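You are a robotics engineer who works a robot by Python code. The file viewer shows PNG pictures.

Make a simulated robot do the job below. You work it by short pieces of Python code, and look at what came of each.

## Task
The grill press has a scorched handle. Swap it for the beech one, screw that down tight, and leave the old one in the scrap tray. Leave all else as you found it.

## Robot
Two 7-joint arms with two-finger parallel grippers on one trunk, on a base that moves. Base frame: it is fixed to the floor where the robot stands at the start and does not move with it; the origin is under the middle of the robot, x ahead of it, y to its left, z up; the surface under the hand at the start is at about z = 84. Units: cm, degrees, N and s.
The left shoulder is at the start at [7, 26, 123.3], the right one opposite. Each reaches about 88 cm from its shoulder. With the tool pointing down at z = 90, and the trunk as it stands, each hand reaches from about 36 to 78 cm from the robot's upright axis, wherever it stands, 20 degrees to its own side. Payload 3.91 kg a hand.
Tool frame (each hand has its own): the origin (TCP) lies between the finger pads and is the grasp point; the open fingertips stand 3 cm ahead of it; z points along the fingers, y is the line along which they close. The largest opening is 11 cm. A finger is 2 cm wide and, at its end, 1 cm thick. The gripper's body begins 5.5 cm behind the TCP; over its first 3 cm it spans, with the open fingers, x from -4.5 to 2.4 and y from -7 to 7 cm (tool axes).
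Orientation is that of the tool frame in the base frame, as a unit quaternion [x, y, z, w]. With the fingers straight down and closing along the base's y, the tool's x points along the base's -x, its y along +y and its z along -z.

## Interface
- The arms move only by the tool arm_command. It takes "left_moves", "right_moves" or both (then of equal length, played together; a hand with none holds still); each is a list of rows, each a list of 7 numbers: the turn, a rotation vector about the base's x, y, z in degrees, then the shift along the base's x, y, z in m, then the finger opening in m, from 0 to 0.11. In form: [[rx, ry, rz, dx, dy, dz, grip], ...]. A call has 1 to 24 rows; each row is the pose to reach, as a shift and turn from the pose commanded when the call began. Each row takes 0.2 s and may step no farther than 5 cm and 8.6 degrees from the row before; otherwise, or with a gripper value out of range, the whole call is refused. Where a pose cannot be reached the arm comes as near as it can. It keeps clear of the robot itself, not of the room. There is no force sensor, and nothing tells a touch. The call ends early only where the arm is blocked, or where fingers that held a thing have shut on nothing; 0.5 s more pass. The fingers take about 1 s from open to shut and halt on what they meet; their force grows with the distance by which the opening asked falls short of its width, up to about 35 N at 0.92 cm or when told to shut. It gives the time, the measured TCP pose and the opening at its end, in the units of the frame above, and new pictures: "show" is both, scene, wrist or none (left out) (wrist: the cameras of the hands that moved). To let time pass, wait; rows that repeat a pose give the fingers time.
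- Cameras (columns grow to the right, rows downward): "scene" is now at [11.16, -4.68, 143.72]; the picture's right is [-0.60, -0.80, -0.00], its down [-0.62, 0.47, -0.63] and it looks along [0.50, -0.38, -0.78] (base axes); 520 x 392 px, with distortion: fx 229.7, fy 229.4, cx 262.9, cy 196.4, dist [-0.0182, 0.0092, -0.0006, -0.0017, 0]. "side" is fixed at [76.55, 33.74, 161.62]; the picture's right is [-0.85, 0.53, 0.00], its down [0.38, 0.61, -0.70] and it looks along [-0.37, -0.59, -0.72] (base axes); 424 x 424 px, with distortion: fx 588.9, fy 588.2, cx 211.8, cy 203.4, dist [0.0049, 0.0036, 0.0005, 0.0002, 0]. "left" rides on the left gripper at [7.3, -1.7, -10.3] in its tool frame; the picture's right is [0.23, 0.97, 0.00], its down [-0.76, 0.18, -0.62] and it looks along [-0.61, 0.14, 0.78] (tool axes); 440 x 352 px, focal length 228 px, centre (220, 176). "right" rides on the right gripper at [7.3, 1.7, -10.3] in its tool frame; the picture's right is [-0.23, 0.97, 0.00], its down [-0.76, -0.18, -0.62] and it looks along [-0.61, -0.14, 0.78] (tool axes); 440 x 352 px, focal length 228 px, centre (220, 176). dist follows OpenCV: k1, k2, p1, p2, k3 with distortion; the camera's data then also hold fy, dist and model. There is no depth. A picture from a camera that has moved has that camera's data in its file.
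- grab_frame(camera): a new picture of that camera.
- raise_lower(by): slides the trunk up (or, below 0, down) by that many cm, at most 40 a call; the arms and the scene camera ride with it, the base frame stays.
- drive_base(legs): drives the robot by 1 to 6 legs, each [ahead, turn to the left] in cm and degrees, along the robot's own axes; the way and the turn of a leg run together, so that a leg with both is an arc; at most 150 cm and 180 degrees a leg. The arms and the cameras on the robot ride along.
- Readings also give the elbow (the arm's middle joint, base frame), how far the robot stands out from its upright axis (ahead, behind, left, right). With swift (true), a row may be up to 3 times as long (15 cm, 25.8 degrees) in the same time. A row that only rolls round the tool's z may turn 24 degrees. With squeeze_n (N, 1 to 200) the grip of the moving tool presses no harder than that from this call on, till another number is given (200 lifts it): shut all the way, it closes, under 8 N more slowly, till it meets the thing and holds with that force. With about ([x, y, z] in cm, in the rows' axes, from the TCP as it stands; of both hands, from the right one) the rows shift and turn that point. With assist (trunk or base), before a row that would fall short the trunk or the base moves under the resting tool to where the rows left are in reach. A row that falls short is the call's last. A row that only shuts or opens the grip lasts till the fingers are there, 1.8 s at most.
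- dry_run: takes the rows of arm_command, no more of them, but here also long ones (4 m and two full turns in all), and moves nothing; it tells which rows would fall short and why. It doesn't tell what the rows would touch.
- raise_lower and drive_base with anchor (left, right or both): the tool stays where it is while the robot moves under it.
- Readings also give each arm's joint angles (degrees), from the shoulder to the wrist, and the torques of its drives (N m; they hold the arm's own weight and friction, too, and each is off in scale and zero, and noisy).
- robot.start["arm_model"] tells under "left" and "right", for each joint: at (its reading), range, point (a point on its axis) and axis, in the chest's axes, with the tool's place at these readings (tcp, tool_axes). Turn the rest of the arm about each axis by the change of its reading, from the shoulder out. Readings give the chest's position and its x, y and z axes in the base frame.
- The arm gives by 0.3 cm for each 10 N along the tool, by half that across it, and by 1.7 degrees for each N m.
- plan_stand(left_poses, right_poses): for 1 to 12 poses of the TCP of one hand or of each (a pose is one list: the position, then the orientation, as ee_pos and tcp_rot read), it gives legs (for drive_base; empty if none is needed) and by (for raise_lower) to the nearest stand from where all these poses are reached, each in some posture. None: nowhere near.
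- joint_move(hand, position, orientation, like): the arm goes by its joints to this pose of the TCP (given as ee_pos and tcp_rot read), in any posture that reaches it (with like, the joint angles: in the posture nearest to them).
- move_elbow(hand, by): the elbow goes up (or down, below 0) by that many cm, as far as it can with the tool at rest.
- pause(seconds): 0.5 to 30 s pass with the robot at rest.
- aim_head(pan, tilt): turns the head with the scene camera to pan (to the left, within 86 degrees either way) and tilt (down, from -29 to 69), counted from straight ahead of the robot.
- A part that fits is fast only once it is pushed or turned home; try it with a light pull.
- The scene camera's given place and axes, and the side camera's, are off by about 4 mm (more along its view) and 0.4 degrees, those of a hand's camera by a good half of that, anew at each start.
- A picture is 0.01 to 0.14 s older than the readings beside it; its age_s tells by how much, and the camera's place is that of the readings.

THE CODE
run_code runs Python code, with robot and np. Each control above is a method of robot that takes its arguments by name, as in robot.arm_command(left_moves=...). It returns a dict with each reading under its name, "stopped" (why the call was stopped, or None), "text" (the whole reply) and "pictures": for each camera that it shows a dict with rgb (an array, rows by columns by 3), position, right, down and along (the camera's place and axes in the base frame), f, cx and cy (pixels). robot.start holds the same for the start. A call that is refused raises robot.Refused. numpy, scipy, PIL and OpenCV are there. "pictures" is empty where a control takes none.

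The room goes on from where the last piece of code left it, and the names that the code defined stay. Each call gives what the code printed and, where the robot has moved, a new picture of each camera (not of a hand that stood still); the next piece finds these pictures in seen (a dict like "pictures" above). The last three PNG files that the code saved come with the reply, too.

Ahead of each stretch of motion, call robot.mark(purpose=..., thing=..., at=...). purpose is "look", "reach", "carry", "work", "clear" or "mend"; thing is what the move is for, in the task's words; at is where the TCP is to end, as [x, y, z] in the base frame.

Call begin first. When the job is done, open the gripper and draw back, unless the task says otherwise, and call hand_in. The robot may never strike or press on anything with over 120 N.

Request:
begin()

```text
The code runs in /workdir/runs/start0.
time: 0.0
left_ee_pos: [31.54, -1.47, 114.09]
left_tcp_rot: [0.0, 1.0, -0.001, 0.0]
left_grip_width: 11.01
left_joint angles: [120.3, -2.1, -81.9, 122.3, -78.0, 28.8, -140.3]
left_joint torques: [13.74, 5.06, 6.6, -3.77, -0.07, -0.09, 0.05]
left_elbow: [39.48, 21.64, 142.65]
right_ee_pos: [46.69, -46.23, 114.07]
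right_tcp_rot: [0.0, 1.0, 0.001, 0.001]
right_grip_width: 10.97
right_joint angles: [-29.3, 135.3, 23.5, 104.5, -65.1, 33.3, 133.1]
right_joint torques: [17.11, 12.53, 7.11, -4.79, -0.05, -0.05, -0.02]
right_elbow: [23.14, -51.81, 146.15]
trunk travel left (down, up): [-74.3, 19.7]
robot x, y, heading: [0.12, 0.06, -0.0]
stands out: [52.2, 28.4, 32.3, 60.1]
chest position: [-0.05, 0.03, 123.24]
chest axes: [[1.0, 0.0, -0.0002], [0.0, 1.0, 0.0002], [0.0002, -0.0002, 1.0]]
head pan, tilt: [-37.1, 50.8]
at 0 s; pictures: scene, right, left, side
```

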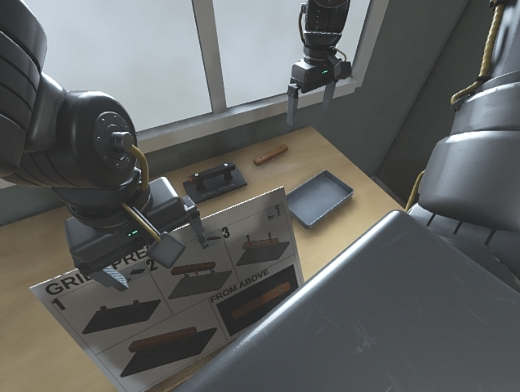

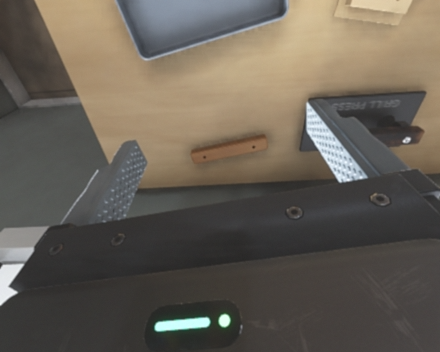

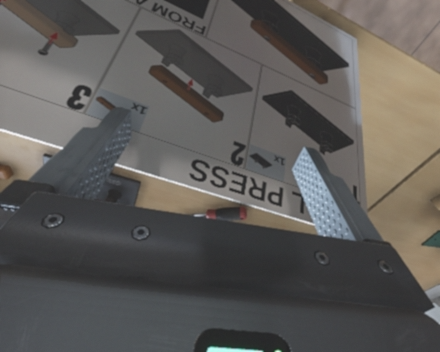

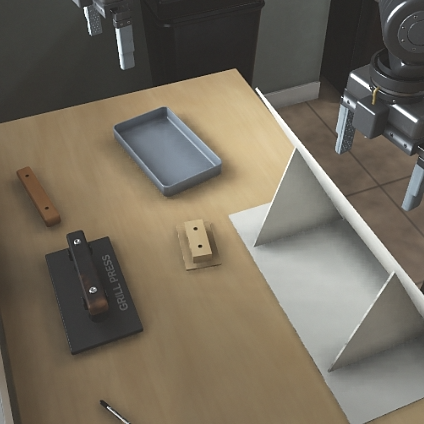

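```python
from PIL import Image
import cv2, json
print(robot.start.keys())
for k,v in robot.start.items():
    if k not in ('pictures','text'): print(k, v)
P=robot.start['pictures']
for k,v in P.items():
    print(k,{a:(b if a!='rgb' else b.shape) for a,b in v.items()})
def save(img,name,s=3,box=None):
    if isinstance(img,dict): img=img['rgb']
    im=Image.fromarray(np.asarray(img).astype(np.uint8))
    if box: im=im.crop(box)
    im=im.resize((int(im.width*s),int(im.height*s)),Image.BICUBIC)
    im.save(name)
save(P['scene'],'a.png',4,(20,120,380,392))
save(P['side'],'b.png',3)
save(P['left'],'c.png',3)
```

```text
dict_keys(['stopped', 'text', 'time', 'left_ee_pos', 'left_tcp_rot', 'left_grip_width', 'left_joint angles', 'left_joint torques', 'left_elbow', 'right_ee_pos', 'right_tcp_rot', 'right_grip_width', 'right_joint angles', 'right_joint torques', 'right_elbow', 'trunk travel left (down, up)', 'robot x, y, heading', 'stands out', 'chest position', 'chest axes', 'head pan, tilt', 'pictures', 'arm_model'])
stopped None
time 0.0
left_ee_pos [31.54, -1.47, 114.09]
left_tcp_rot [0.0, 1.0, -0.001, 0.0]
left_grip_width 11.01
left_joint angles [120.3, -2.1, -81.9, 122.3, -78.0, 28.8, -140.3]
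left_joint torques [13.74, 5.06, 6.6, -3.77, -0.07, -0.09, 0.05]
left_elbow [39.48, 21.64, 142.65]
right_ee_pos [46.69, -46.23, 114.07]
right_tcp_rot [0.0, 1.0, 0.001, 0.001]
right_grip_width 10.97
right_joint angles [-29.3, 135.3, 23.5, 104.5, -65.1, 33.3, 133.1]
right_joint torques [17.11, 12.53, 7.11, -4.79, -0.05, -0.05, -0.02]
right_elbow [23.14, -51.81, 146.15]
trunk travel left (down, up) [-74.3, 19.7]
robot x, y, heading [0.12, 0.06, -0.0]
stands out [52.2, 28.4, 32.3, 60.1]
chest position [-0.05, 0.03, 123.24]
chest axes [[1.0, 0.0, -0.0002], [0.0, 1.0, 0.0002], [0.0002, -0.0002, 1.0]]
head pan, tilt [-37.1, 50.8]
arm_model {'left': {'at': [120.26, -2.05, -81.94, 122.34, -77.97, 28.76, -140.3], 'range': [[-66.0, 170.0], [-23.0, 147.0], [-147.0, 147.0], [2.0, 144.0], [-84.0, 84.0], [-115.0, 115.0], [-172.0, 172.0]], 'point': [[6.98, 18.81, 0.0], [6.98, 26.04, 0.0], [16.78, 25.64, 5.72], [39.33, 21.62, 19.38], [28.72, 0.93, 16.65], [31.59, -1.45, 9.85], [31.59, -1.46, 4.35]], 'axis': [[0.0, -1.0, 0.0002], [-0.504, 0.0002, 0.8637], [-0.8632, 0.0357, -0.5037], [0.4947, -0.1402, -0.8577], [-0.6751, 0.5595, -0.4808], [0.6383, 0.7698, -0.0006], [0.0007, 0.0002, 1.0]], 'slides': [False, False, False, False, False, False, False], 'tcp': [31.58, -1.46, -9.15], 'tool_axes': [[-1.0, -0.0005, 0.0007], [-0.0005, 1.0, -0.0002], [-0.0007, -0.0002, -1.0]]}, 'right': {'at': [-29.3, 135.27, 23.48, 104.46, -65.05, 33.27, 133.05], 'range': [[-66.0, 170.0], [-23.0, 147.0], [-147.0, 147.0], [2.0, 144.0], [-84.0, 84.0], [-115.0, 115.0], [-172.0, 172.0]], 'point': [[6.98, -18.75, 0.01], [6.98, -25.99, 0.01], [10.93, -33.98, 7.05], [23.04, -51.74, 22.83], [43.85, -43.19, 16.35], [46.76, -46.3, 9.87], [46.76, -46.31, 4.37]], 'axis': [[0.0, -1.0, 0.0002], [-0.8721, 0.0001, 0.4893], [0.3476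, -0.7036, 0.6197], [-0.0316, 0.6518, 0.7578], [0.5706, -0.6107, 0.5491], [0.7307, 0.6827, 0.0], [0.0003, -0.0004, -1.0]], 'slides': [False, False, False, False, False, False, False], 'tcp': [46.77, -46.31, -9.13], 'tool_axes': [[-1.0, -0.0001, -0.0003], [-0.0001, 1.0, -0.0004], [0.0003, -0.0004, -1.0]]}}
scene {'position': array([ 11.16,  -4.68, 143.72]), 'right': array([-6.036e-01, -7.973e-01, -1.000e-04]), 'down': array([-0.6181,  0.468 , -0.6317]), 'along': array([ 0.5037, -0.3812, -0.7752]), 'f': 229.7, 'cx': 262.9, 'cy': 196.4, 'fy': 229.4, 'dist': array([-0.0182,  0.0092, -0.0006, -0.0017,  0.    ]), 'model': 'radial', 'age_s': 0.03, 'rgb': (392, 520, 3)}
right {'position': array([ 39.2 , -44.65, 124.28]), 'right': array([2.269e-01, 9.740e-01, 5.000e-04]), 'down': array([ 0.7616, -0.1778,  0.6232]), 'along': array([ 0.607 , -0.1411, -0.782 ]), 'f': 227.6, 'cx': 220.0, 'cy': 176.0, 'age_s': 0.033, 'rgb': (352, 440, 3)}
left {'position': array([ 24.23,  -3.14, 124.5 ]), 'right': array([-2.262e-01,  9.740e-01, -2.000e-04]), 'down': array([0.7624, 0.1771, 0.6223]), 'along': array([ 0.6062,  0.1407, -0.7827]), 'f': 227.6, 'cx': 220.0, 'cy': 176.0, 'age_s': 0.035, 'rgb': (352, 440, 3)}
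side {'position': array([ 76.55,  33.74, 161.62]), 'right': array([-0.8503,  0.5263,  0.    ]), 'down': array([ 0.3776,  0.6099, -0.6967]), 'along': array([-0.3667, -0.5924, -0.7173]), 'f': 588.9, 'cx': 211.8, 'cy': 203.4, 'fy': 588.2, 'dist': array([0.0049, 0.0036, 0.0005, 0.0002, 0.    ]), 'model': 'radial', 'age_s': 0.03, 'rgb': (424, 424, 3)}
at 0 s; pictures: a.png, b.png, c.png
```

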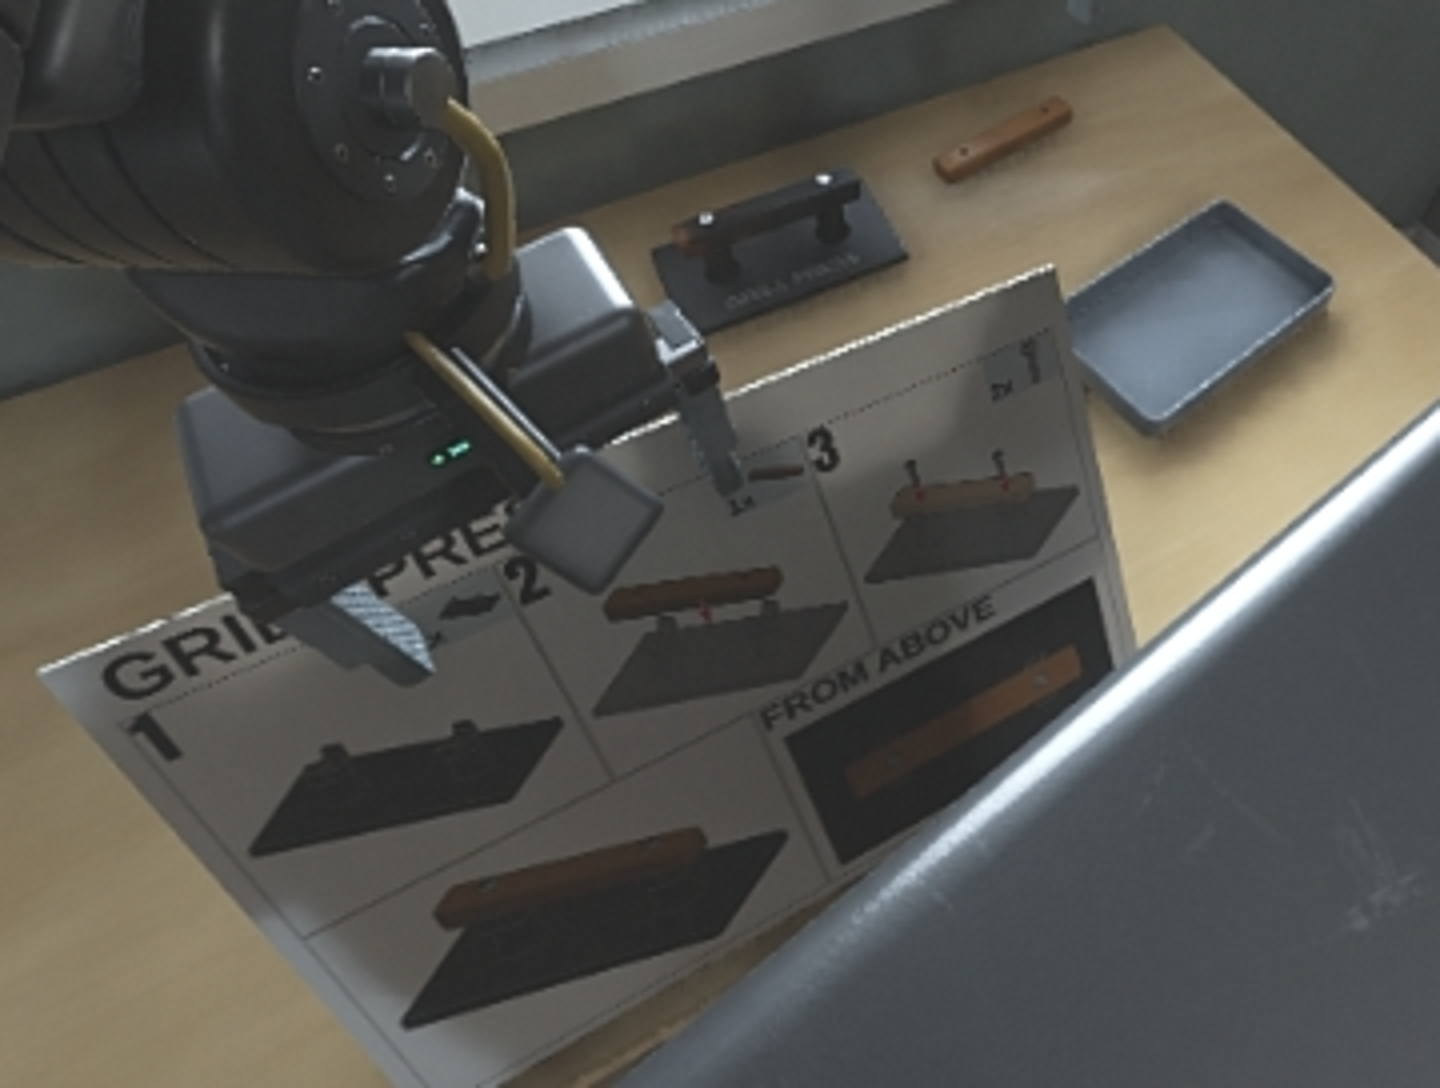

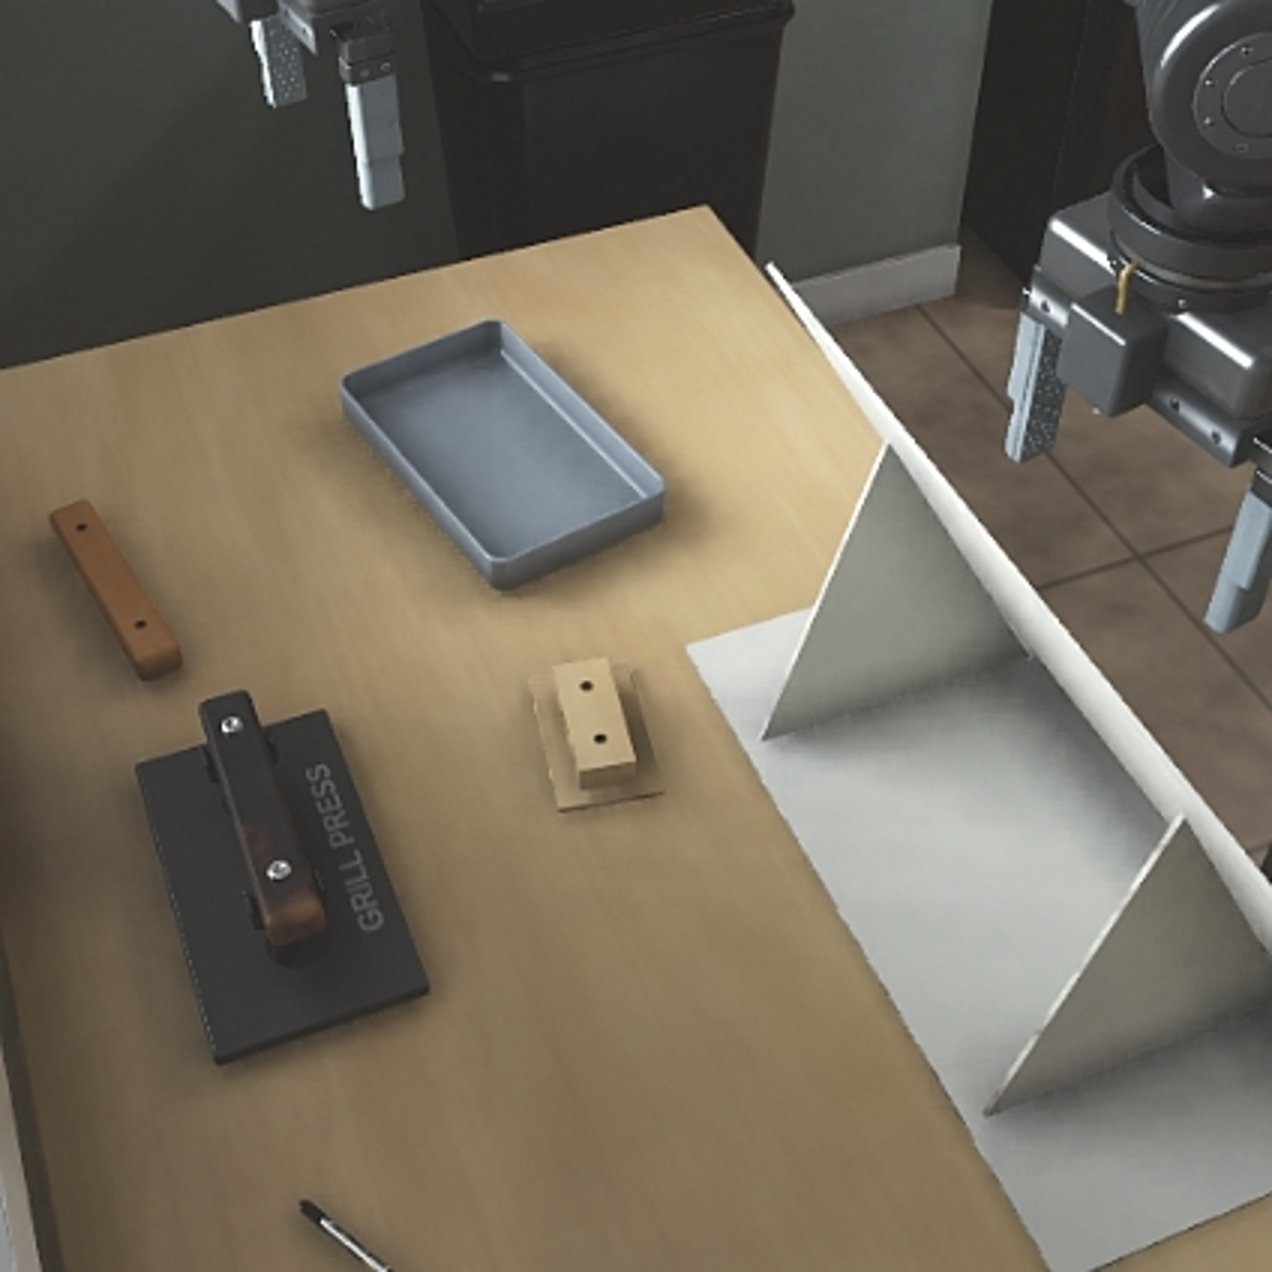

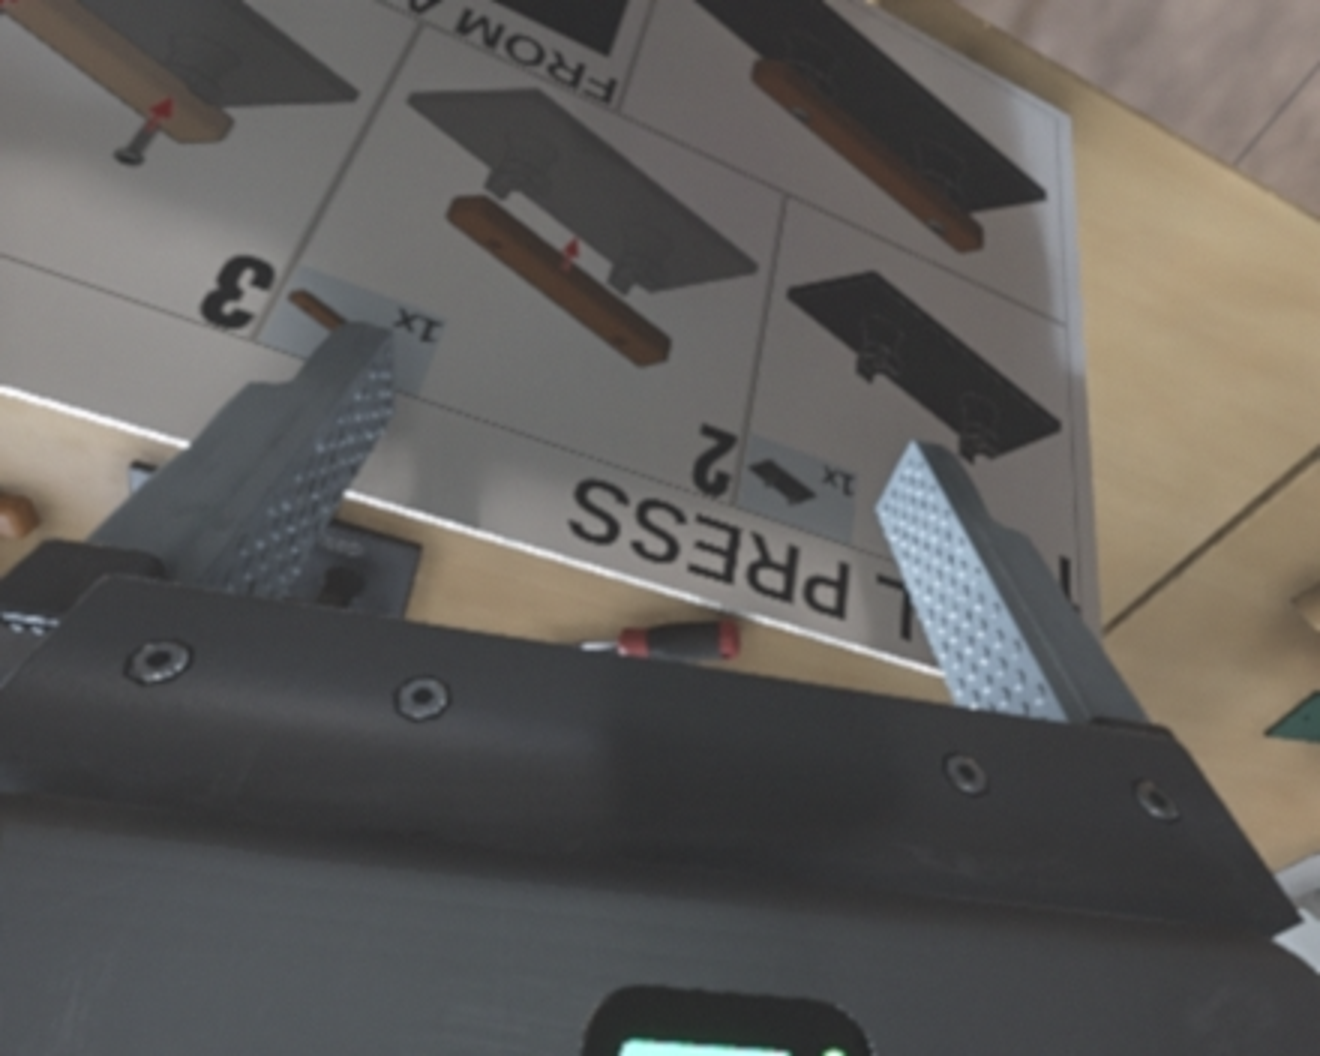

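```python
from scipy.spatial.transform import Rotation as R
def ray(c,u,v):
    f=c['f']; fy=c.get('fy',f)
    if 'dist' in c:
        K=np.array([[f,0,c['cx']],[0,fy,c['cy']],[0,0,1.]])
        x,y=cv2.undistortPoints(np.array([[[u,v]]],float),K,np.array(c['dist'],float))[0,0]
    else:
        x,y=(u-c['cx'])/f,(v-c['cy'])/fy
    d=x*np.array(c['right'])+y*np.array(c['down'])+np.array(c['along'])
    return np.array(c['position'],float),d/np.linalg.norm(d)
def onz(c,u,v,z):
    o,d=ray(c,u,v); return o+d*(z-o[2])/d[2]
def proj(c,p):
    p=np.atleast_2d(np.array(p,float))-np.array(c['position'])
    X=np.stack([p@np.array(c['right']),p@np.array(c['down']),p@np.array(c['along'])],1)
    f=c['f']; fy=c.get('fy',f)
    K=np.array([[f,0,c['cx']],[0,fy,c['cy']],[0,0,1.]])
    uv,_=cv2.projectPoints(X,np.zeros(3),np.zeros(3),K,np.array(c.get('dist',np.zeros(5)),float))
    return uv[:,0].squeeze()
def tri(*obs):
    A=np.zeros((3,3));b=np.zeros(3);rs=[]
    for c,u,v in obs:
        o,d=ray(c,u,v);M=np.eye(3)-np.outer(d,d);A+=M;b+=M@o;rs.append((o,M))
    p=np.linalg.solve(A,b)
    return p,[round(float(np.linalg.norm(M@(p-o))),2) for o,M in rs]
np.set_printoptions(precision=2,suppress=True)
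save(P['side'],'a.png',7,(0,150,240,370))
save(P['right'],'b.png',5,(160,0,440,200))
save(P['scene'],'c.png',9,(170,130,310,220))
```

```text
at 0 s; pictures: a.png, b.png, c.png
```

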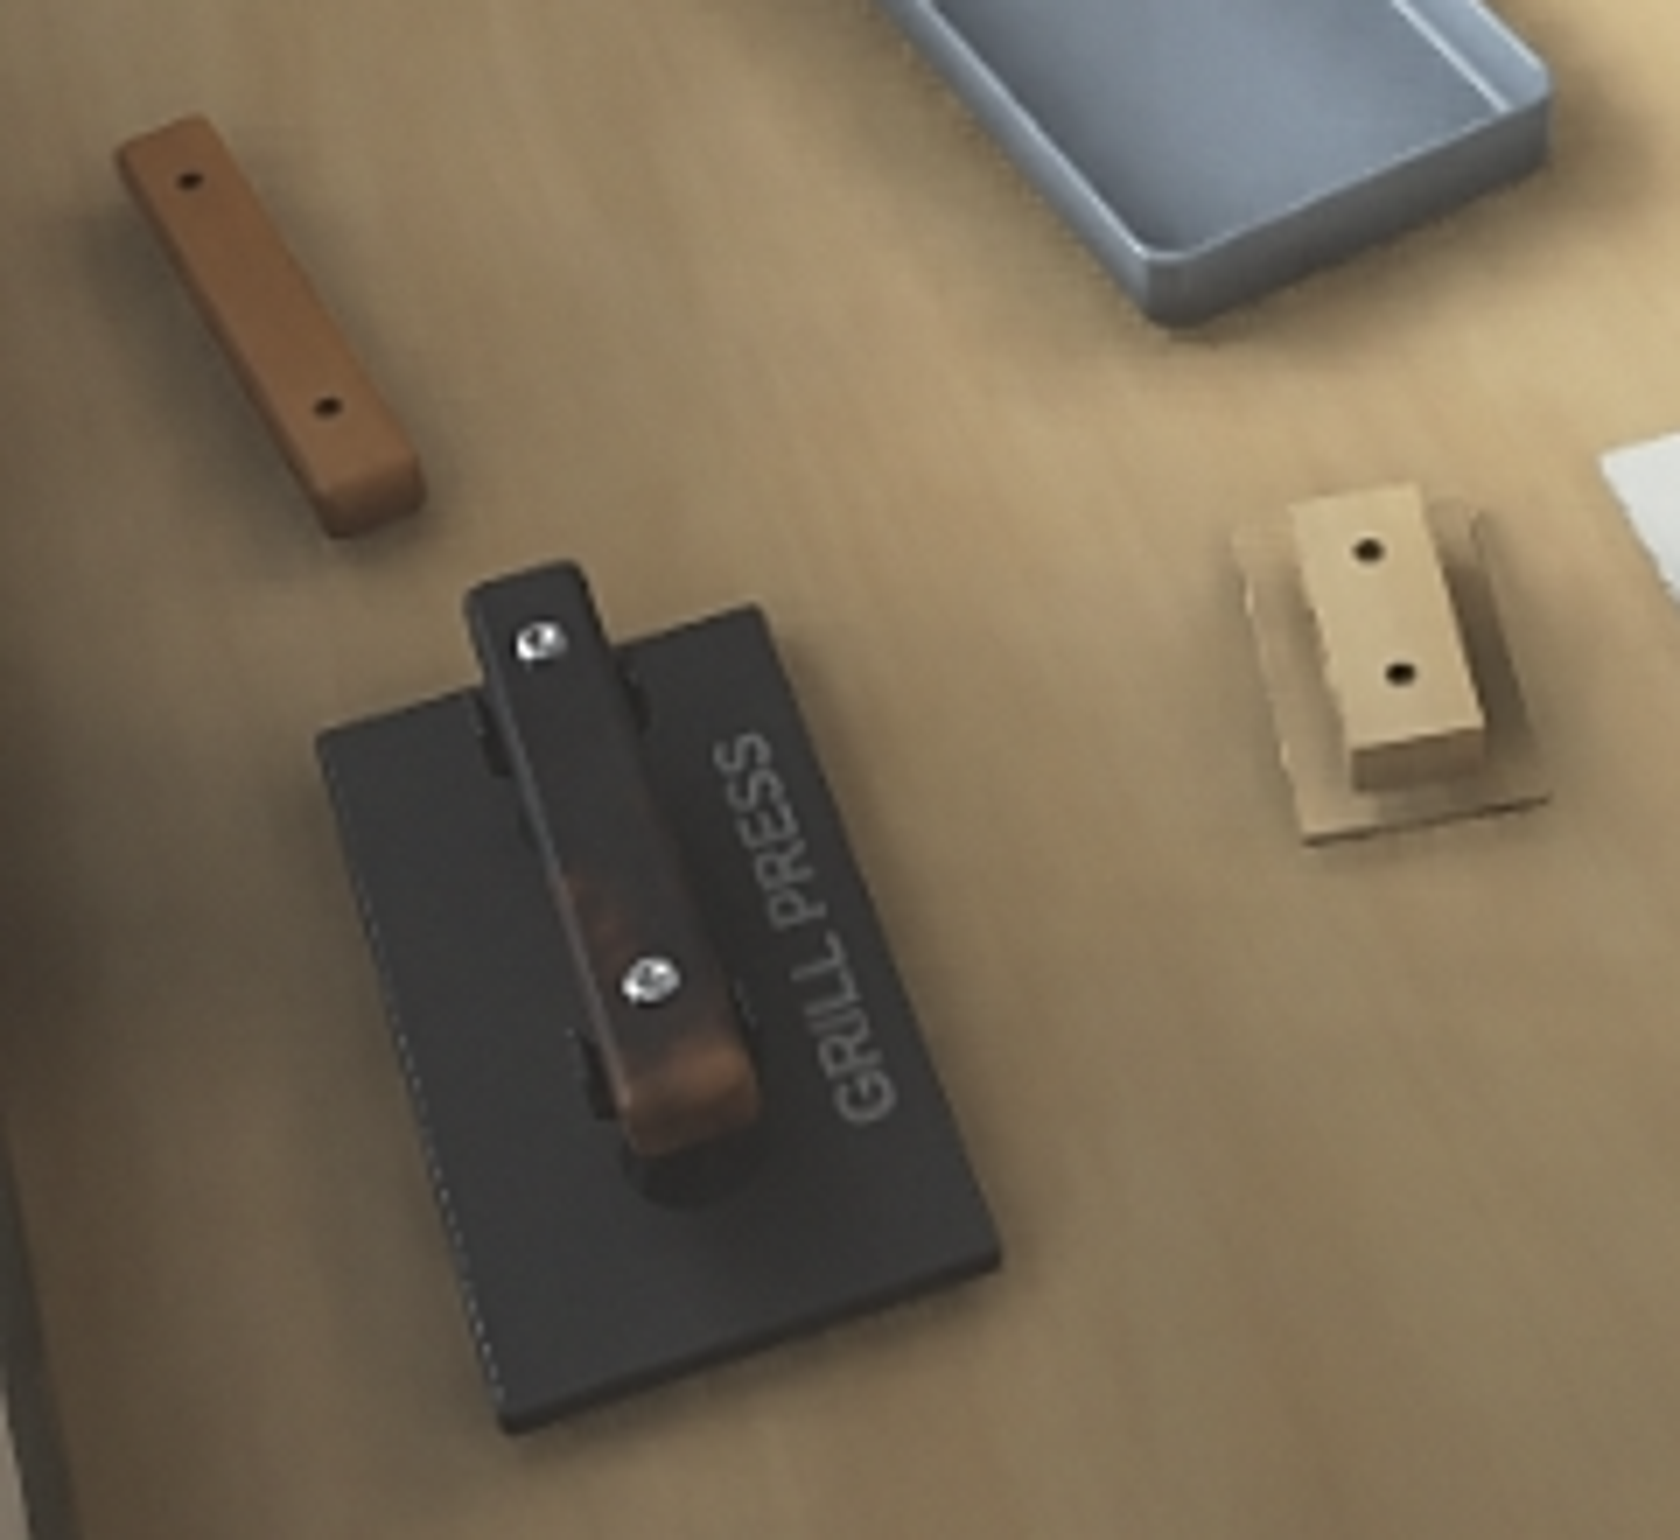

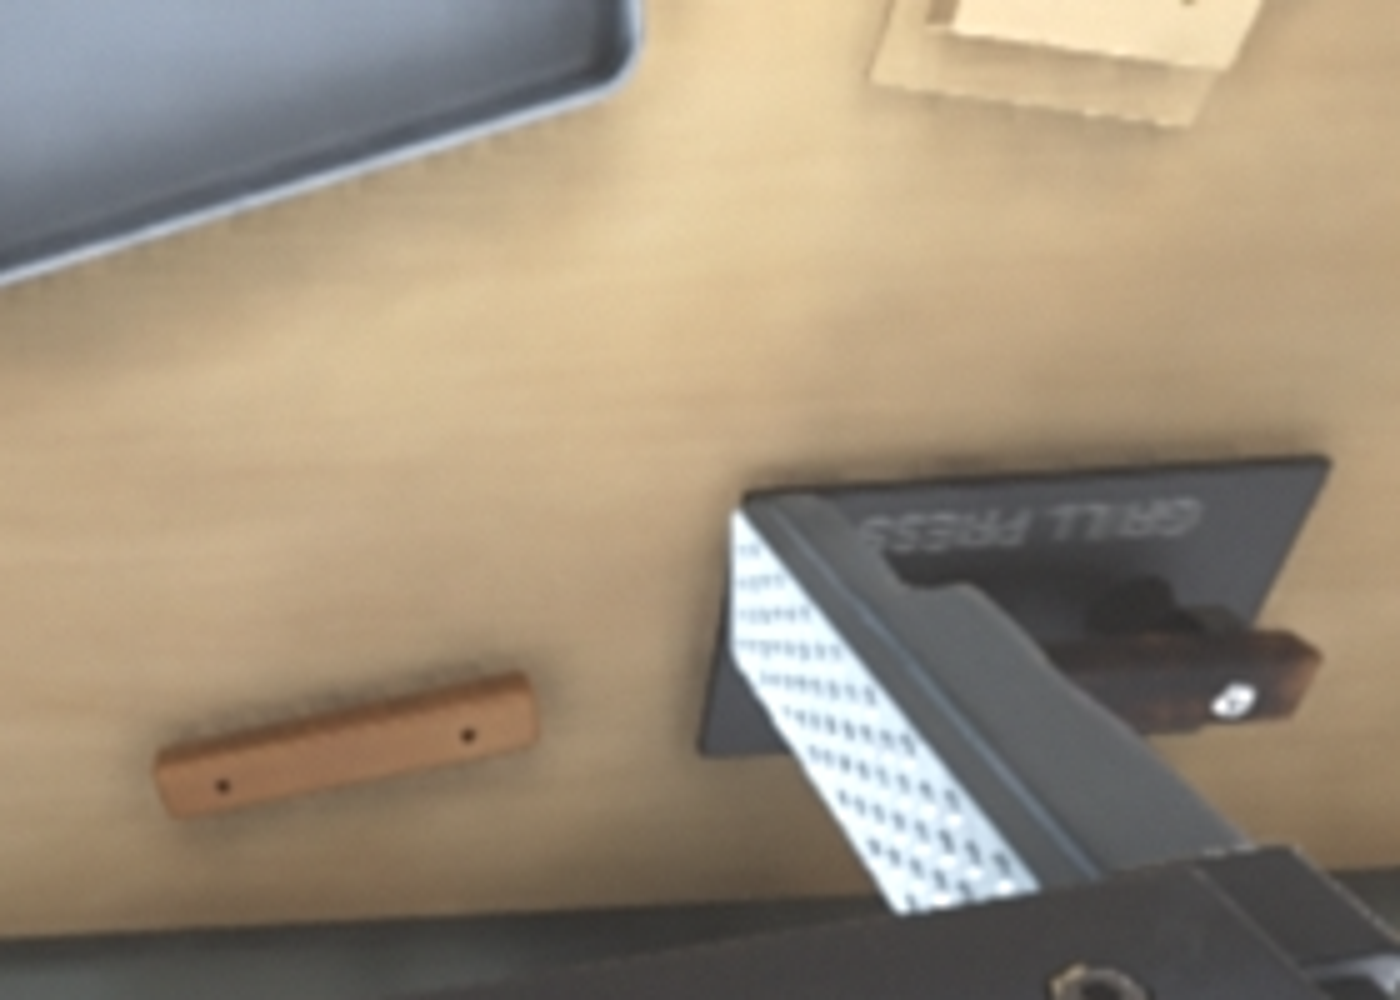

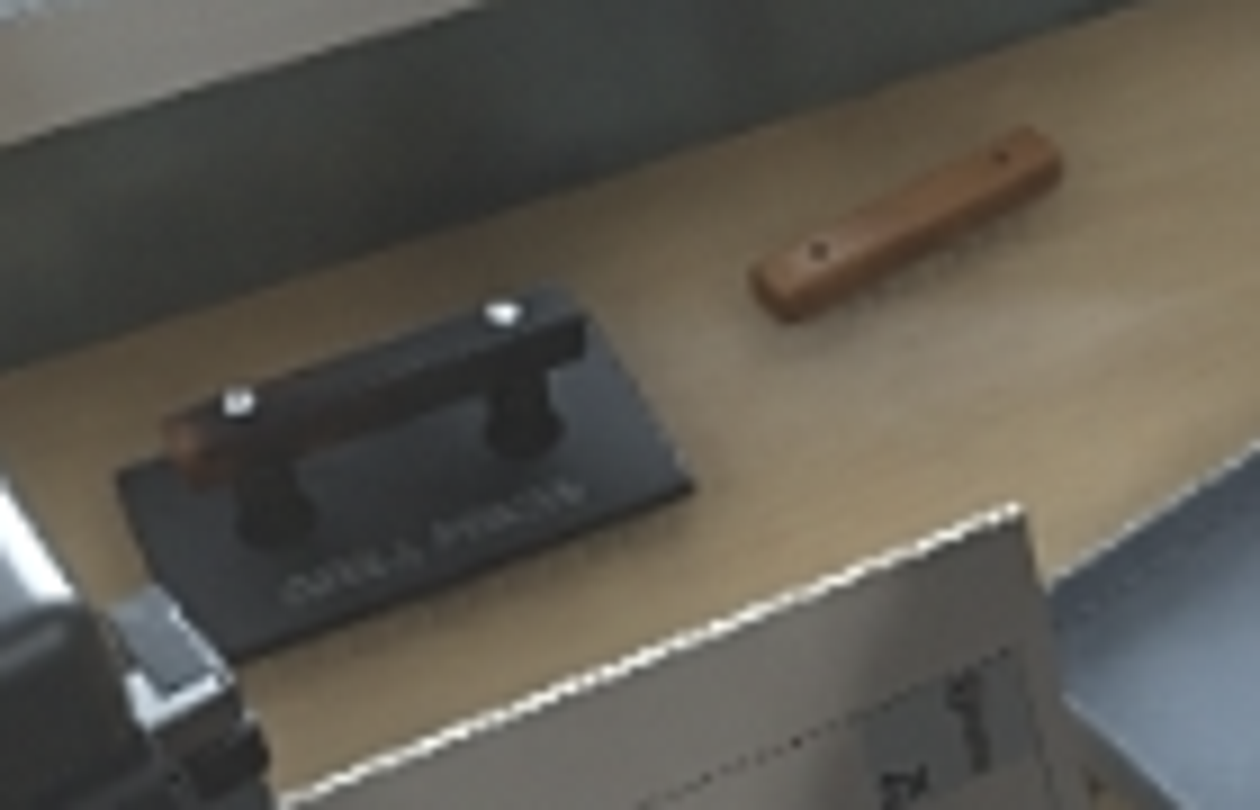

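```python
def px(X,Y,s,box): return (box[0]+(X+.5)/s-.5, box[1]+(Y+.5)/s-.5)
sd=lambda X,Y:(P['side'],*px(X,Y,7,(0,150)))
rt=lambda X,Y:(P['right'],*px(X,Y,5,(160,0)))
sc=lambda X,Y:(P['scene'],*px(X,Y,9,(170,130)))
print('screwL',tri(sd(651,980),rt(1234,701),sc(238,402)), tri(sd(651,980),rt(1234,701)))
print('screwR',tri(sd(540,640),sc(503,313)))
print('new h1',tri(sd(328,406),rt(468,736),sc(820,250)))
print('new h2',tri(sd(190,180),rt(223,786),sc(1000,158)))
print('plate c',tri(sd(1000,1250),rt(1330,460)),tri(sd(757,603),rt(745,497),sc(692,482)),tri(sd(316,738),rt(700,752)),tri(sd(505,1418),sc(117,472)))
print('stand corner', tri(sd(1235,530),rt(872,80)), tri(sd(1303,835),rt(1190,125)))
print('stand top corner', tri(sd(1290,503),rt(950,32)), tri(sd(1350,745),rt(1225,70)))
for z in (86,86.5,87): print('holes',onz(*sd(1368,550),z),onz(*sd(1400,672),z))
s3=lambda X,Y:(P['side'],*px(X,Y,3,(0,0)))
l3=lambda X,Y:(P['left'],*px(X,Y,3,(0,0)))
print('driver tip',onz(*s3(303,1204),84.5),onz(*s3(385,1270),84.7))
print('driver handle',onz(*l3(620,643),85.4),onz(*l3(740,638),85.4))
print('tray',[onz(*s3(*p),87) for p in [(340,380),(497,318),(667,487),(497,565)]])
s4=lambda X,Y:(P['scene'],*px(X,Y,4,(20,120)))
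print('tray',tri(s3(340,380),s4(1225,198)),tri(s3(497,318),s4(1337,280)))
print('card top right',tri(s3(770,265),s4(1053,266)))
print('card top left',onz(*s4(40,668),108),onz(*s4(40,668),110))
print('card base',onz(*s3(688,648),84),onz(*s3(1045,1270),84))
print('table',onz(*s3(707,205),84),onz(*s4(1168,27),84),onz(*s4(0,400),84))
```

```text
screwL (array([ 64.69, -18.77,  91.37]), [0.22, 0.33, 0.47]) (array([ 64.55, -18.79,  91.03]), [0.01, 0.01])
screwR (array([ 63.05, -28.4 ,  91.74]), [0.24, 0.24])
new h1 (array([ 63.51, -43.46,  86.2 ]), [0.26, 0.32, 0.46])
new h2 (array([ 63.61, -53.36,  86.2 ]), [0.22, 0.35, 0.45])
plate c (array([ 59.95, -13.07,  84.55]), [0.03, 0.03]) (array([ 56.84, -32.56,  85.03]), [0.22, 0.4, 0.5]) (array([ 67.31, -34.42,  84.43]), [0.1, 0.1]) (array([ 70.74, -14.81,  85.28]), [0.36, 0.36])
stand corner (array([ 45.2 , -29.07,  84.06]), [0.06, 0.06]) (array([ 48.53, -19.79,  83.97]), [0.02, 0.02])
stand top corner (array([ 44.3 , -27.75,  85.78]), [0.07, 0.07]) (array([ 46.93, -20.28,  85.79]), [0.05, 0.05])
holes [ 43.47 -25.18  86.  ] [ 44.82 -21.42  86.  ]
holes [ 43.69 -24.79  86.5 ] [ 45.03 -21.05  86.5 ]
holes [ 43.91 -24.4   87.  ] [ 45.24 -20.69  87.  ]
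driver tip [70.09 -5.75 84.5 ] [68.28 -0.89 84.7 ]
driver handle [67.26  3.3  85.4 ] [64.38 12.98 85.4 ]
tray [array([ 43.95, -56.93,  87.  ]), array([ 31.6 , -57.47,  87.  ]), array([ 30.99, -36.19,  87.  ]), array([ 43.51, -35.63,  87.  ])]
tray (array([ 44.06, -57.02,  87.37]), [0.36, 0.36]) (array([ 31.92, -57.11,  87.64]), [0.27, 0.27])
card top right (array([ 32.24, -25.37, 110.72]), [0.12, 0.12])
card top left [ 41.61  16.81 108.  ] [ 39.9   15.61 110.  ]
card base [ 35.86 -26.11  84.  ] [43.   14.39 84.  ]
table [  8.59 -65.46  84.  ] [ 69.07 -75.92  84.  ] [88.09 31.88 84.  ]
at 0 s; pictures: none, as the robot has not moved
```

```python
robot.mark(purpose="look",thing="screwdriver and table",at=[46.69,-46.23,114.07])
r=robot.aim_head(pan=0,tilt=45)
H=r['pictures']['scene']
save(H,'a.png',3)
print(r['text'])
```

```text
time: 1.4
left_ee_pos: [31.54, -1.47, 114.09]
left_tcp_rot: [0.0, 1.0, -0.001, 0.0]
left_grip_width: 11.01
left_joint angles: [120.3, -2.1, -81.9, 122.3, -78.0, 28.8, -140.3]
left_joint torques: [13.85, 4.84, 6.55, -3.71, -0.05, -0.06, 0.1]
left_elbow: [39.48, 21.64, 142.65]
right_ee_pos: [46.69, -46.23, 114.07]
right_tcp_rot: [0.0, 1.0, 0.001, 0.001]
right_grip_width: 10.97
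right_joint angles: [-29.3, 135.3, 23.5, 104.5, -65.1, 33.3, 133.1]
right_joint torques: [17.03, 12.62, 6.95, -4.65, 0.01, -0.04, -0.01]
right_elbow: [23.14, -51.81, 146.15]
trunk travel left (down, up): [-74.3, 19.7]
robot x, y, heading: [0.12, 0.06, -0.0]
stands out: [52.2, 28.4, 32.3, 60.1]
chest position: [-0.05, 0.03, 123.24]
chest axes: [[1.0, 0.0, -0.0002], [0.0, 1.0, 0.0002], [0.0002, -0.0002, 1.0]]
head pan, tilt: [0.0, 45.0]
at 1 s; pictures: scene, side, a.png
```

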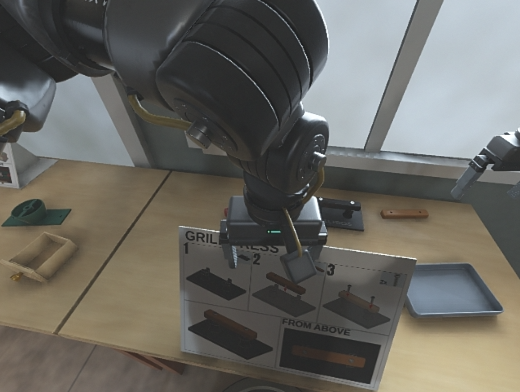

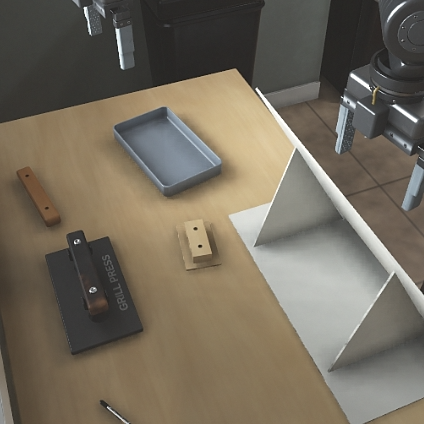

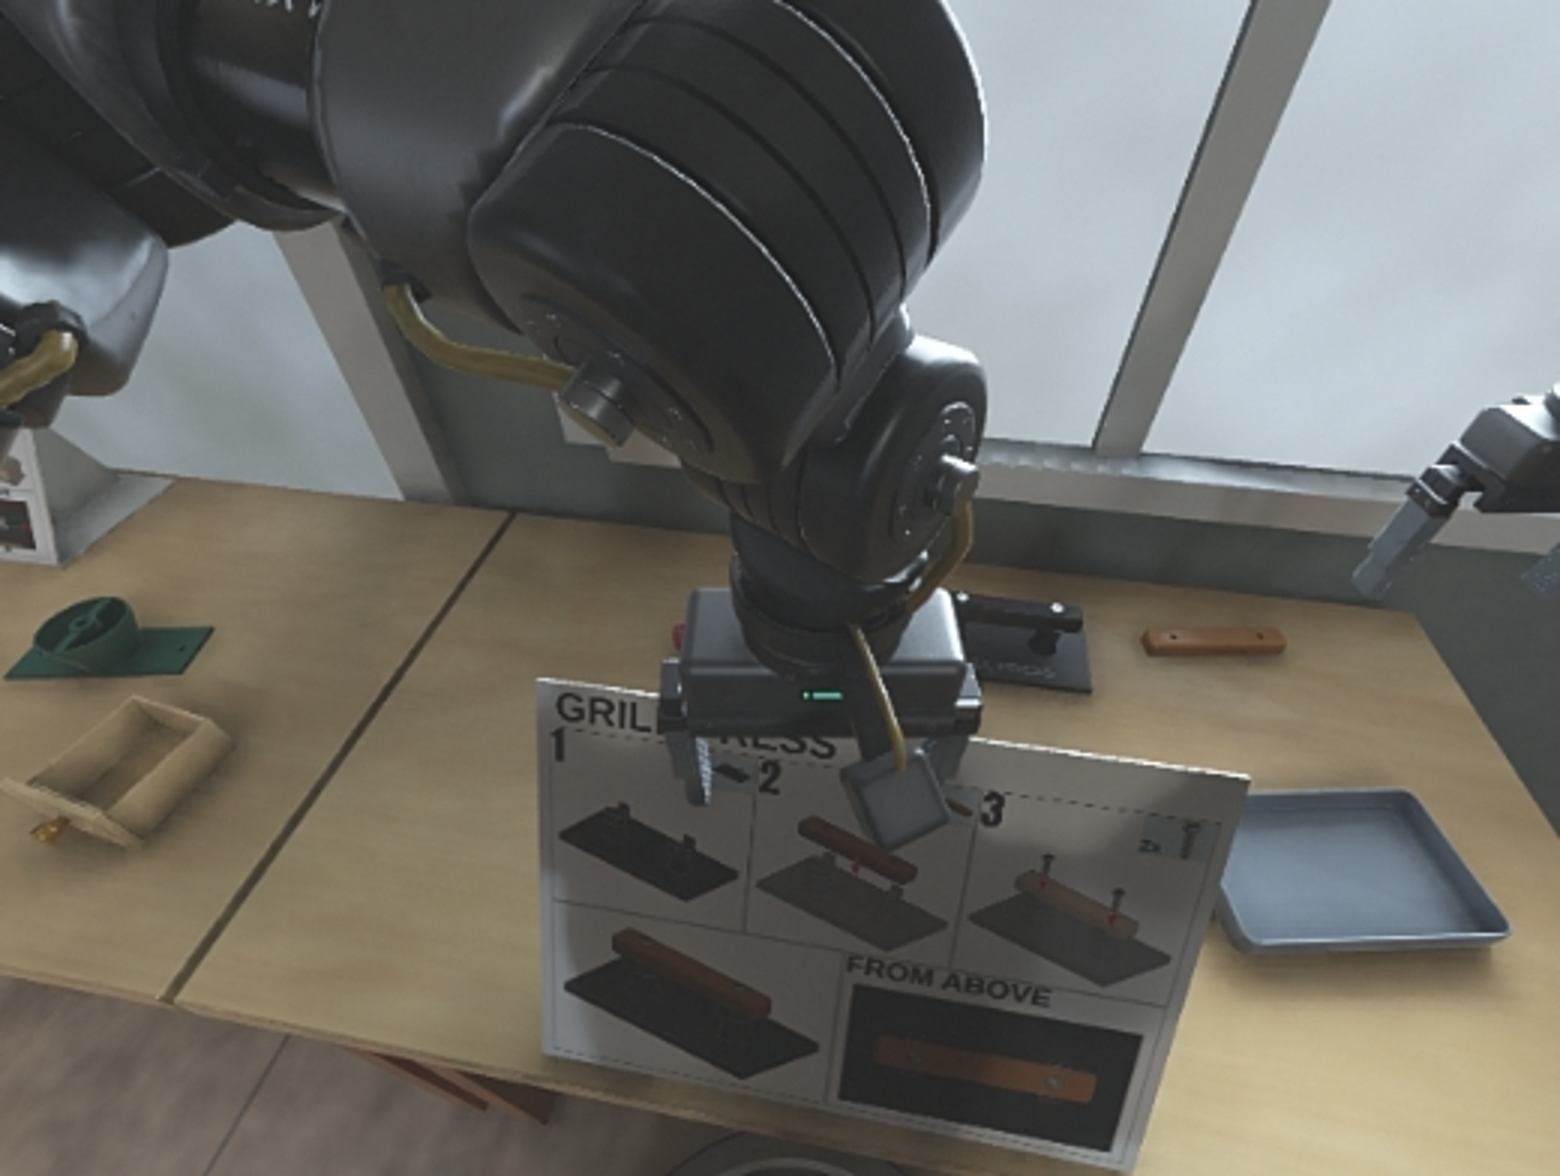

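```python
from scipy.spatial.transform import Slerp
from scipy.optimize import least_squares
AM=robot.start['arm_model']
last=r
def fk(h,q,chest=None):
    m=AM[h]; chest=np.array(last['chest position']) if chest is None else chest
    Rm=np.eye(3);t=np.zeros(3);pts=[];axs=[]
    for i in range(7):
        a=np.array(m['axis'][i]);a=a/np.linalg.norm(a);p=np.array(m['point'][i])
        pts.append(Rm@p+t+chest);axs.append(Rm@a)
        Ri=R.from_rotvec(a*np.radians(q[i]-m['at'][i])).as_matrix()
        t=Rm@(p-Ri@p)+t;Rm=Rm@Ri
    return Rm@np.array(m['tcp'])+t+chest,R.from_matrix(Rm@np.array(m['tool_axes']).T),np.array(pts),np.array(axs)
def ik(h,p,rot,q0,w=0.01):
    rg=np.array(AM[h]['range'])
    def f(q):
        a,b,_,_=fk(h,q)
        return np.r_[a-p,np.degrees((b*rot.inv()).as_rotvec())*0.5,w*(q-q0)]
    s=least_squares(f,np.clip(q0,rg[:,0]+1,rg[:,1]-1),bounds=(rg[:,0],rg[:,1]))
    return s.x,np.linalg.norm(s.fun[:6])
DOWN=R.from_quat([0,1,0,0])
def yaw(a): return R.from_euler('z',a,degrees=True)*DOWN
CMD={h:[np.array(robot.start[h+'_ee_pos'],float),R.from_quat(robot.start[h+'_tcp_rot']),11.0] for h in('left','right')}
def row(h,p,rot,g):
    p0,r0,_=CMD[h]
    return [*map(float,np.degrees((rot*r0.inv()).as_rotvec())),*map(float,(np.array(p)-p0)/100),float(g)/100]
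for a in(-73,107):
    rows=[row('left',[36,0,120],yaw(a*.1),8),row('left',[60,5,118],yaw(a*.7),8),row('left',[66.5,6,100],yaw(a),6),row('left',[66.5,6,87.4],yaw(a),6)]
    d=robot.dry_run(left_moves=rows)
    print(a,d)
    q=np.array(last['left_joint angles'])
    for p,aa in (([36,0,120],.1),([48,3,120],.4),([60,5,118],.7),([66.5,6,100],1),([66.5,6,87.4],1)):
        q,e=ik('left',np.array(p),yaw(a*aa),q);print(q,round(e,2),fk('left',q)[2][3:5].ravel())
```

```text
-73 {'stopped': None, 'text': 'left hand would fall short: row 2, 3, 4 (row 2: joint 3, 7 at its end (1 is at the shoulder); short by 15.8 cm and 28.0 degrees; another posture of the arm reaches the last pose; with assist the robot looks for a place from which the rows are in reach)', 'left hand would fall short': 'row 2, 3, 4 (row 2: joint 3, 7 at its end (1 is at the shoulder); short by 15.8 cm and 28.0 degrees; another posture of the arm reaches the last pose; with assist the robot looks for a place from which the rows are in reach)', 'pictures': {}}
[ 126.64    2.56  -83.76  112.19  -81.42   36.5  -162.76] 0.01 [ 37.17  24.69 146.16  31.78   1.92 145.23]
[ 155.67  -12.18 -147.    100.83   -4.56   51.47 -172.  ] 4.39 [ 24.39  16.44 155.55  40.62   4.27 143.86]
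[ 108.23   -9.59 -147.     22.27   84.    115.   -125.55] 3.65 [ 42.92  18.1  132.36  65.17  11.14 134.46]
[  85.5    -9.03 -147.      2.     84.    115.   -158.53] 7.68 [ 43.72  18.47 117.74  67.01  16.04 117.84]
[  77.08   -7.56 -147.      2.     84.    115.   -160.57] 14.09 [ 42.7   19.42 112.37  65.8   17.59 109.04]
107 {'stopped': None, 'text': 'every row is in reach', 'every row is in reach': '', 'pictures': {}}
[ 125.88    2.44  -82.77  112.04  -82.71   36.17 -144.97] 0.01 [ 37.44  24.61 145.79  31.82   1.89 145.26]
[ 126.34    3.6   -98.51   90.17  -84.     36.23 -141.46] 0.01 [ 37.78  25.39 145.37  43.41   2.67 145.25]
[ 122.52   -7.11 -119.22   54.54  -84.     44.96 -139.66] 0.05 [ 39.13  18.7  141.97  55.43   1.91 142.47]
[  99.89  -13.75 -129.5    31.32  -74.75   40.45 -115.76] 0.04 [ 42.92  14.76 127.51  62.76   2.6  124.9 ]
[  86.3   -16.42 -139.45   24.05  -61.4    41.   -109.99] 0.04 [ 42.43  13.44 118.59  62.39   2.95 112.26]
at 1 s; pictures: scene, side
```

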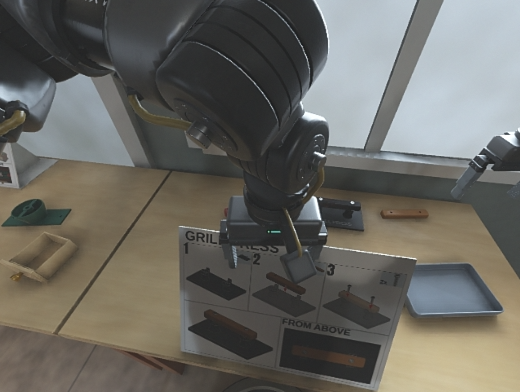

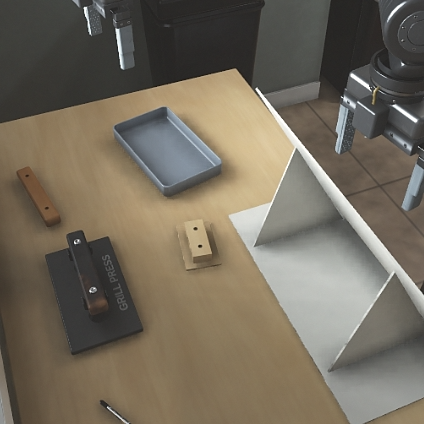

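```python
h3=lambda X,Y:(H,*px(X,Y,3,(0,0)))
CA=tri(s3(770,265),s4(1053,266),h3(1249,776))[0]; CB=onz(*h3(538,679),CA[2])
print(CA,CB,onz(*s4(40,668),CA[2]),onz(*h3(545,1055),84.3),onz(*h3(1135,1172),84.3))
def segd(a,b,c,d):
    s=np.linspace(0,1,40)[:,None];A=a+(b-a)*s;u=(d-c);t=np.clip((A-c)@u/(u@u),0,1)[:,None]
    return np.linalg.norm(A-(c+t*u),axis=1).min()
def clear(h,q,chest=None):
    tcp,_,p,ax=fk(h,q,chest)
    u=ax[2]*np.sign(ax[2]@(p[3]-p[1])); e0=p[1]+u*((p[3]-p[1])@u)
    fa=np.cross(ax[3],ax[4]); fa*=np.sign(fa@(p[4]-p[3])); e1=p[4]-fa*((p[4]-p[3])@fa)
    return np.array([segd(p[1],e0,CA,CB),segd(p[3],p[3]+1e-3,CA,CB),segd(e1,p[4],CA,CB),segd(p[4],p[5],CA,CB)])
rng=np.random.default_rng(0)
def manifold(h,p,rot,n=40):
    rg=np.array(AM[h]['range']);out=[]
    for i in range(n):
        q0=rng.uniform(rg[:,0],rg[:,1]);q,e=ik(h,np.array(p,float),rot,q0,w=0.002)
        if e<0.1: out.append(q)
    out.sort(key=lambda q:q[2])
    for q in out: print(q.round(0),'elbow',fk(h,q)[2][3].round(0),'clr',clear(h,q).round(1))
manifold('left',[66.7,5.5,87.4],yaw(107),50)
print()
manifold('right',[64.5,-18.8,93.8],yaw(0),40)
```

```text
[ 32.33 -25.29 110.81] [ 39.25  15.4  110.81] [ 39.21  15.12 110.81] [24.7  18.05 84.3 ] [ 17.91 -23.37  84.3 ]
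[  90.  -15. -147.   34.  -49.   44.  -97.] elbow [ 43.  14. 121.] clr [12.5 10.5 13.2 24.2]
[  90.  -16. -147.   34.  -50.   44.  -97.] elbow [ 43.  14. 121.] clr [12.5 10.5 13.2 24.2]
[  90.  -16. -147.   33.  -50.   44.  -97.] elbow [ 43.  14. 121.] clr [12.4 10.4 13.1 24.2]
[  90.  -16. -147.   33.  -50.   44.  -97.] elbow [ 43.  14. 121.] clr [12.5 10.5 13.1 24.2]
[  90.  -16. -147.   33.  -50.   44.  -97.] elbow [ 43.  14. 121.] clr [12.4 10.4 13.1 24.2]
[  90.  -16. -147.   33.  -50.   44.  -97.] elbow [ 43.  14. 121.] clr [12.4 10.4 13.1 24.2]
[  89.  -16. -146.   31.  -52.   44. -100.] elbow [ 43.  14. 120.] clr [11.9  9.9 12.6 24.4]
[  89.  -16. -146.   31.  -52.   44. -100.] elbow [ 43.  14. 120.] clr [11.8  9.9 12.6 24.4]
[  87.  -17. -144.   26.  -56.   44. -105.] elbow [ 42.  13. 119.] clr [10.8  8.8 11.5 24.7]
[  87.  -17. -144.   26.  -57.   44. -105.] elbow [ 42.  13. 119.] clr [10.8  8.8 11.5 24.7]
[  53.  -16.  -18.   45.   27. -101.  104.] elbow [ 38.  14. 104.] clr [ 9.3  6.8  9.4 22.1]
[  53.  -16.  -16.   47.   17. -101.  112.] elbow [ 37.  15. 104.] clr [ 9.9  7.4  9.9 22. ]
[ 63. -23.  -9.  23.  58. -87.  73.] elbow [ 39.  11. 110.] clr [ 3.1  0.9  3.5 23.5]
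[ 63. -23.  -9.  23.  58. -87.  73.] elbow [ 39.  11. 110.] clr [ 3.1  0.9  3.5 23.5]
[  52.  -15.   -8.   47.  -13. -101.  136.] elbow [ 38.  16. 103.] clr [10.   7.6 10.  22.4]
[  53.  -15.   -7.   47.  -17. -101.  139.] elbow [ 38.  16. 104.] clr [ 9.9  7.4  9.9 22.5]
[  53.  -15.   -7.   47.  -18. -101.  141.] elbow [ 38.  16. 104.] clr [ 9.8  7.3  9.9 22.6]
[ 61. -12.  -3.  31. -52. -94. 172.] elbow [ 41.  18. 108.] clr [ 5.7  3.9  6.4 24.9]
[ 61. -12.  -3.  31. -52. -94. 172.] elbow [ 41.  18. 108.] clr [ 5.7  3.9  6.4 24.9]
[  55.  -14.   -3.   42.  -35. -100.  155.] elbow [ 39.  17. 105.] clr [ 8.4  6.   8.9 23.4]
[ 85. -19. 141.  20.  60.  46.   1.] elbow [ 43.  15. 118.] clr [ 9.7  7.9 10.3 26.3]
[ 86. -20. 141.  23.  59.  45.  -1.] elbow [ 43.  15. 118.] clr [10.1  8.3 10.7 26.2]
[ 87. -21. 142.  26.  56.  44.  -4.] elbow [ 43.  14. 119.] clr [10.8  9.  11.4 26. ]
[ 88. -21. 143.  27.  55.  44.  -5.] elbow [ 43.  14. 119.] clr [11.1  9.2 11.6 25.9]
[ 90. -22. 147.  33.  50.  44. -11.] elbow [ 43.  13. 121.] clr [12.3 10.4 12.8 25.4]
[ 90. -22. 147.  33.  50.  44. -11.] elbow [ 43.  13. 121.] clr [12.3 10.4 12.8 25.4]
[ 90. -22. 147.  33.  49.  44. -11.] elbow [ 43.  13. 121.] clr [12.4 10.4 12.9 25.4]
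[ 90. -22. 147.  33.  50.  44. -11.] elbow [ 43.  13. 121.] clr [12.3 10.4 12.8 25.4]
[ 90. -22. 147.  33.  50.  44. -11.] elbow [ 43.  13. 121.] clr [12.4 10.4 12.8 25.4]

[ 108.    5. -147.   70.  -41.   34.  161.] elbow [ 44. -28. 132.] clr [19.7 24.4 25.7 27.7]
[ 101.   10. -128.   64.  -61.   25.  147.] elbow [ 44. -30. 129.] clr [17.7 22.  24.5 29. ]
[ 101.   10. -127.   64.  -62.   25.  146.] elbow [ 44. -30. 128.] clr [17.6 21.8 24.4 29.1]
[ 90.  12. -97.  53. -84.   4. 131.] elbow [ 45. -31. 123.] clr [13.8 18.  20.4 30.7]
[ 90.  12. -97.  53. -84.   4. 131.] elbow [ 45. -31. 123.] clr [13.8 18.  20.4 30.7]
[ 90.  12. -97.  53. -84.   4. 131.] elbow [ 45. -31. 123.] clr [13.8 18.  20.4 30.7]
[ 90.  12. -97.  53. -84.   4. 131.] elbow [ 45. -31. 123.] clr [13.8 18.  20.4 30.7]
[ 90.  12. -97.  53. -84.   4. 131.] elbow [ 45. -31. 123.] clr [13.8 18.  20.4 30.7]
[ 90.  12. -97.  53. -84.   4. 131.] elbow [ 45. -31. 123.] clr [13.8 18.  20.4 30.7]
[ 103.  -23.  134.   65.   58.   27. -135.] elbow [ 42. -13. 129.] clr [18.2 19.9 21.8 30. ]
[ 103.  -23.  134.   65.   58.   27. -135.] elbow [ 42. -13. 129.] clr [18.2 19.9 21.8 30. ]
at 1 s; pictures: none, as the robot has not moved
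```

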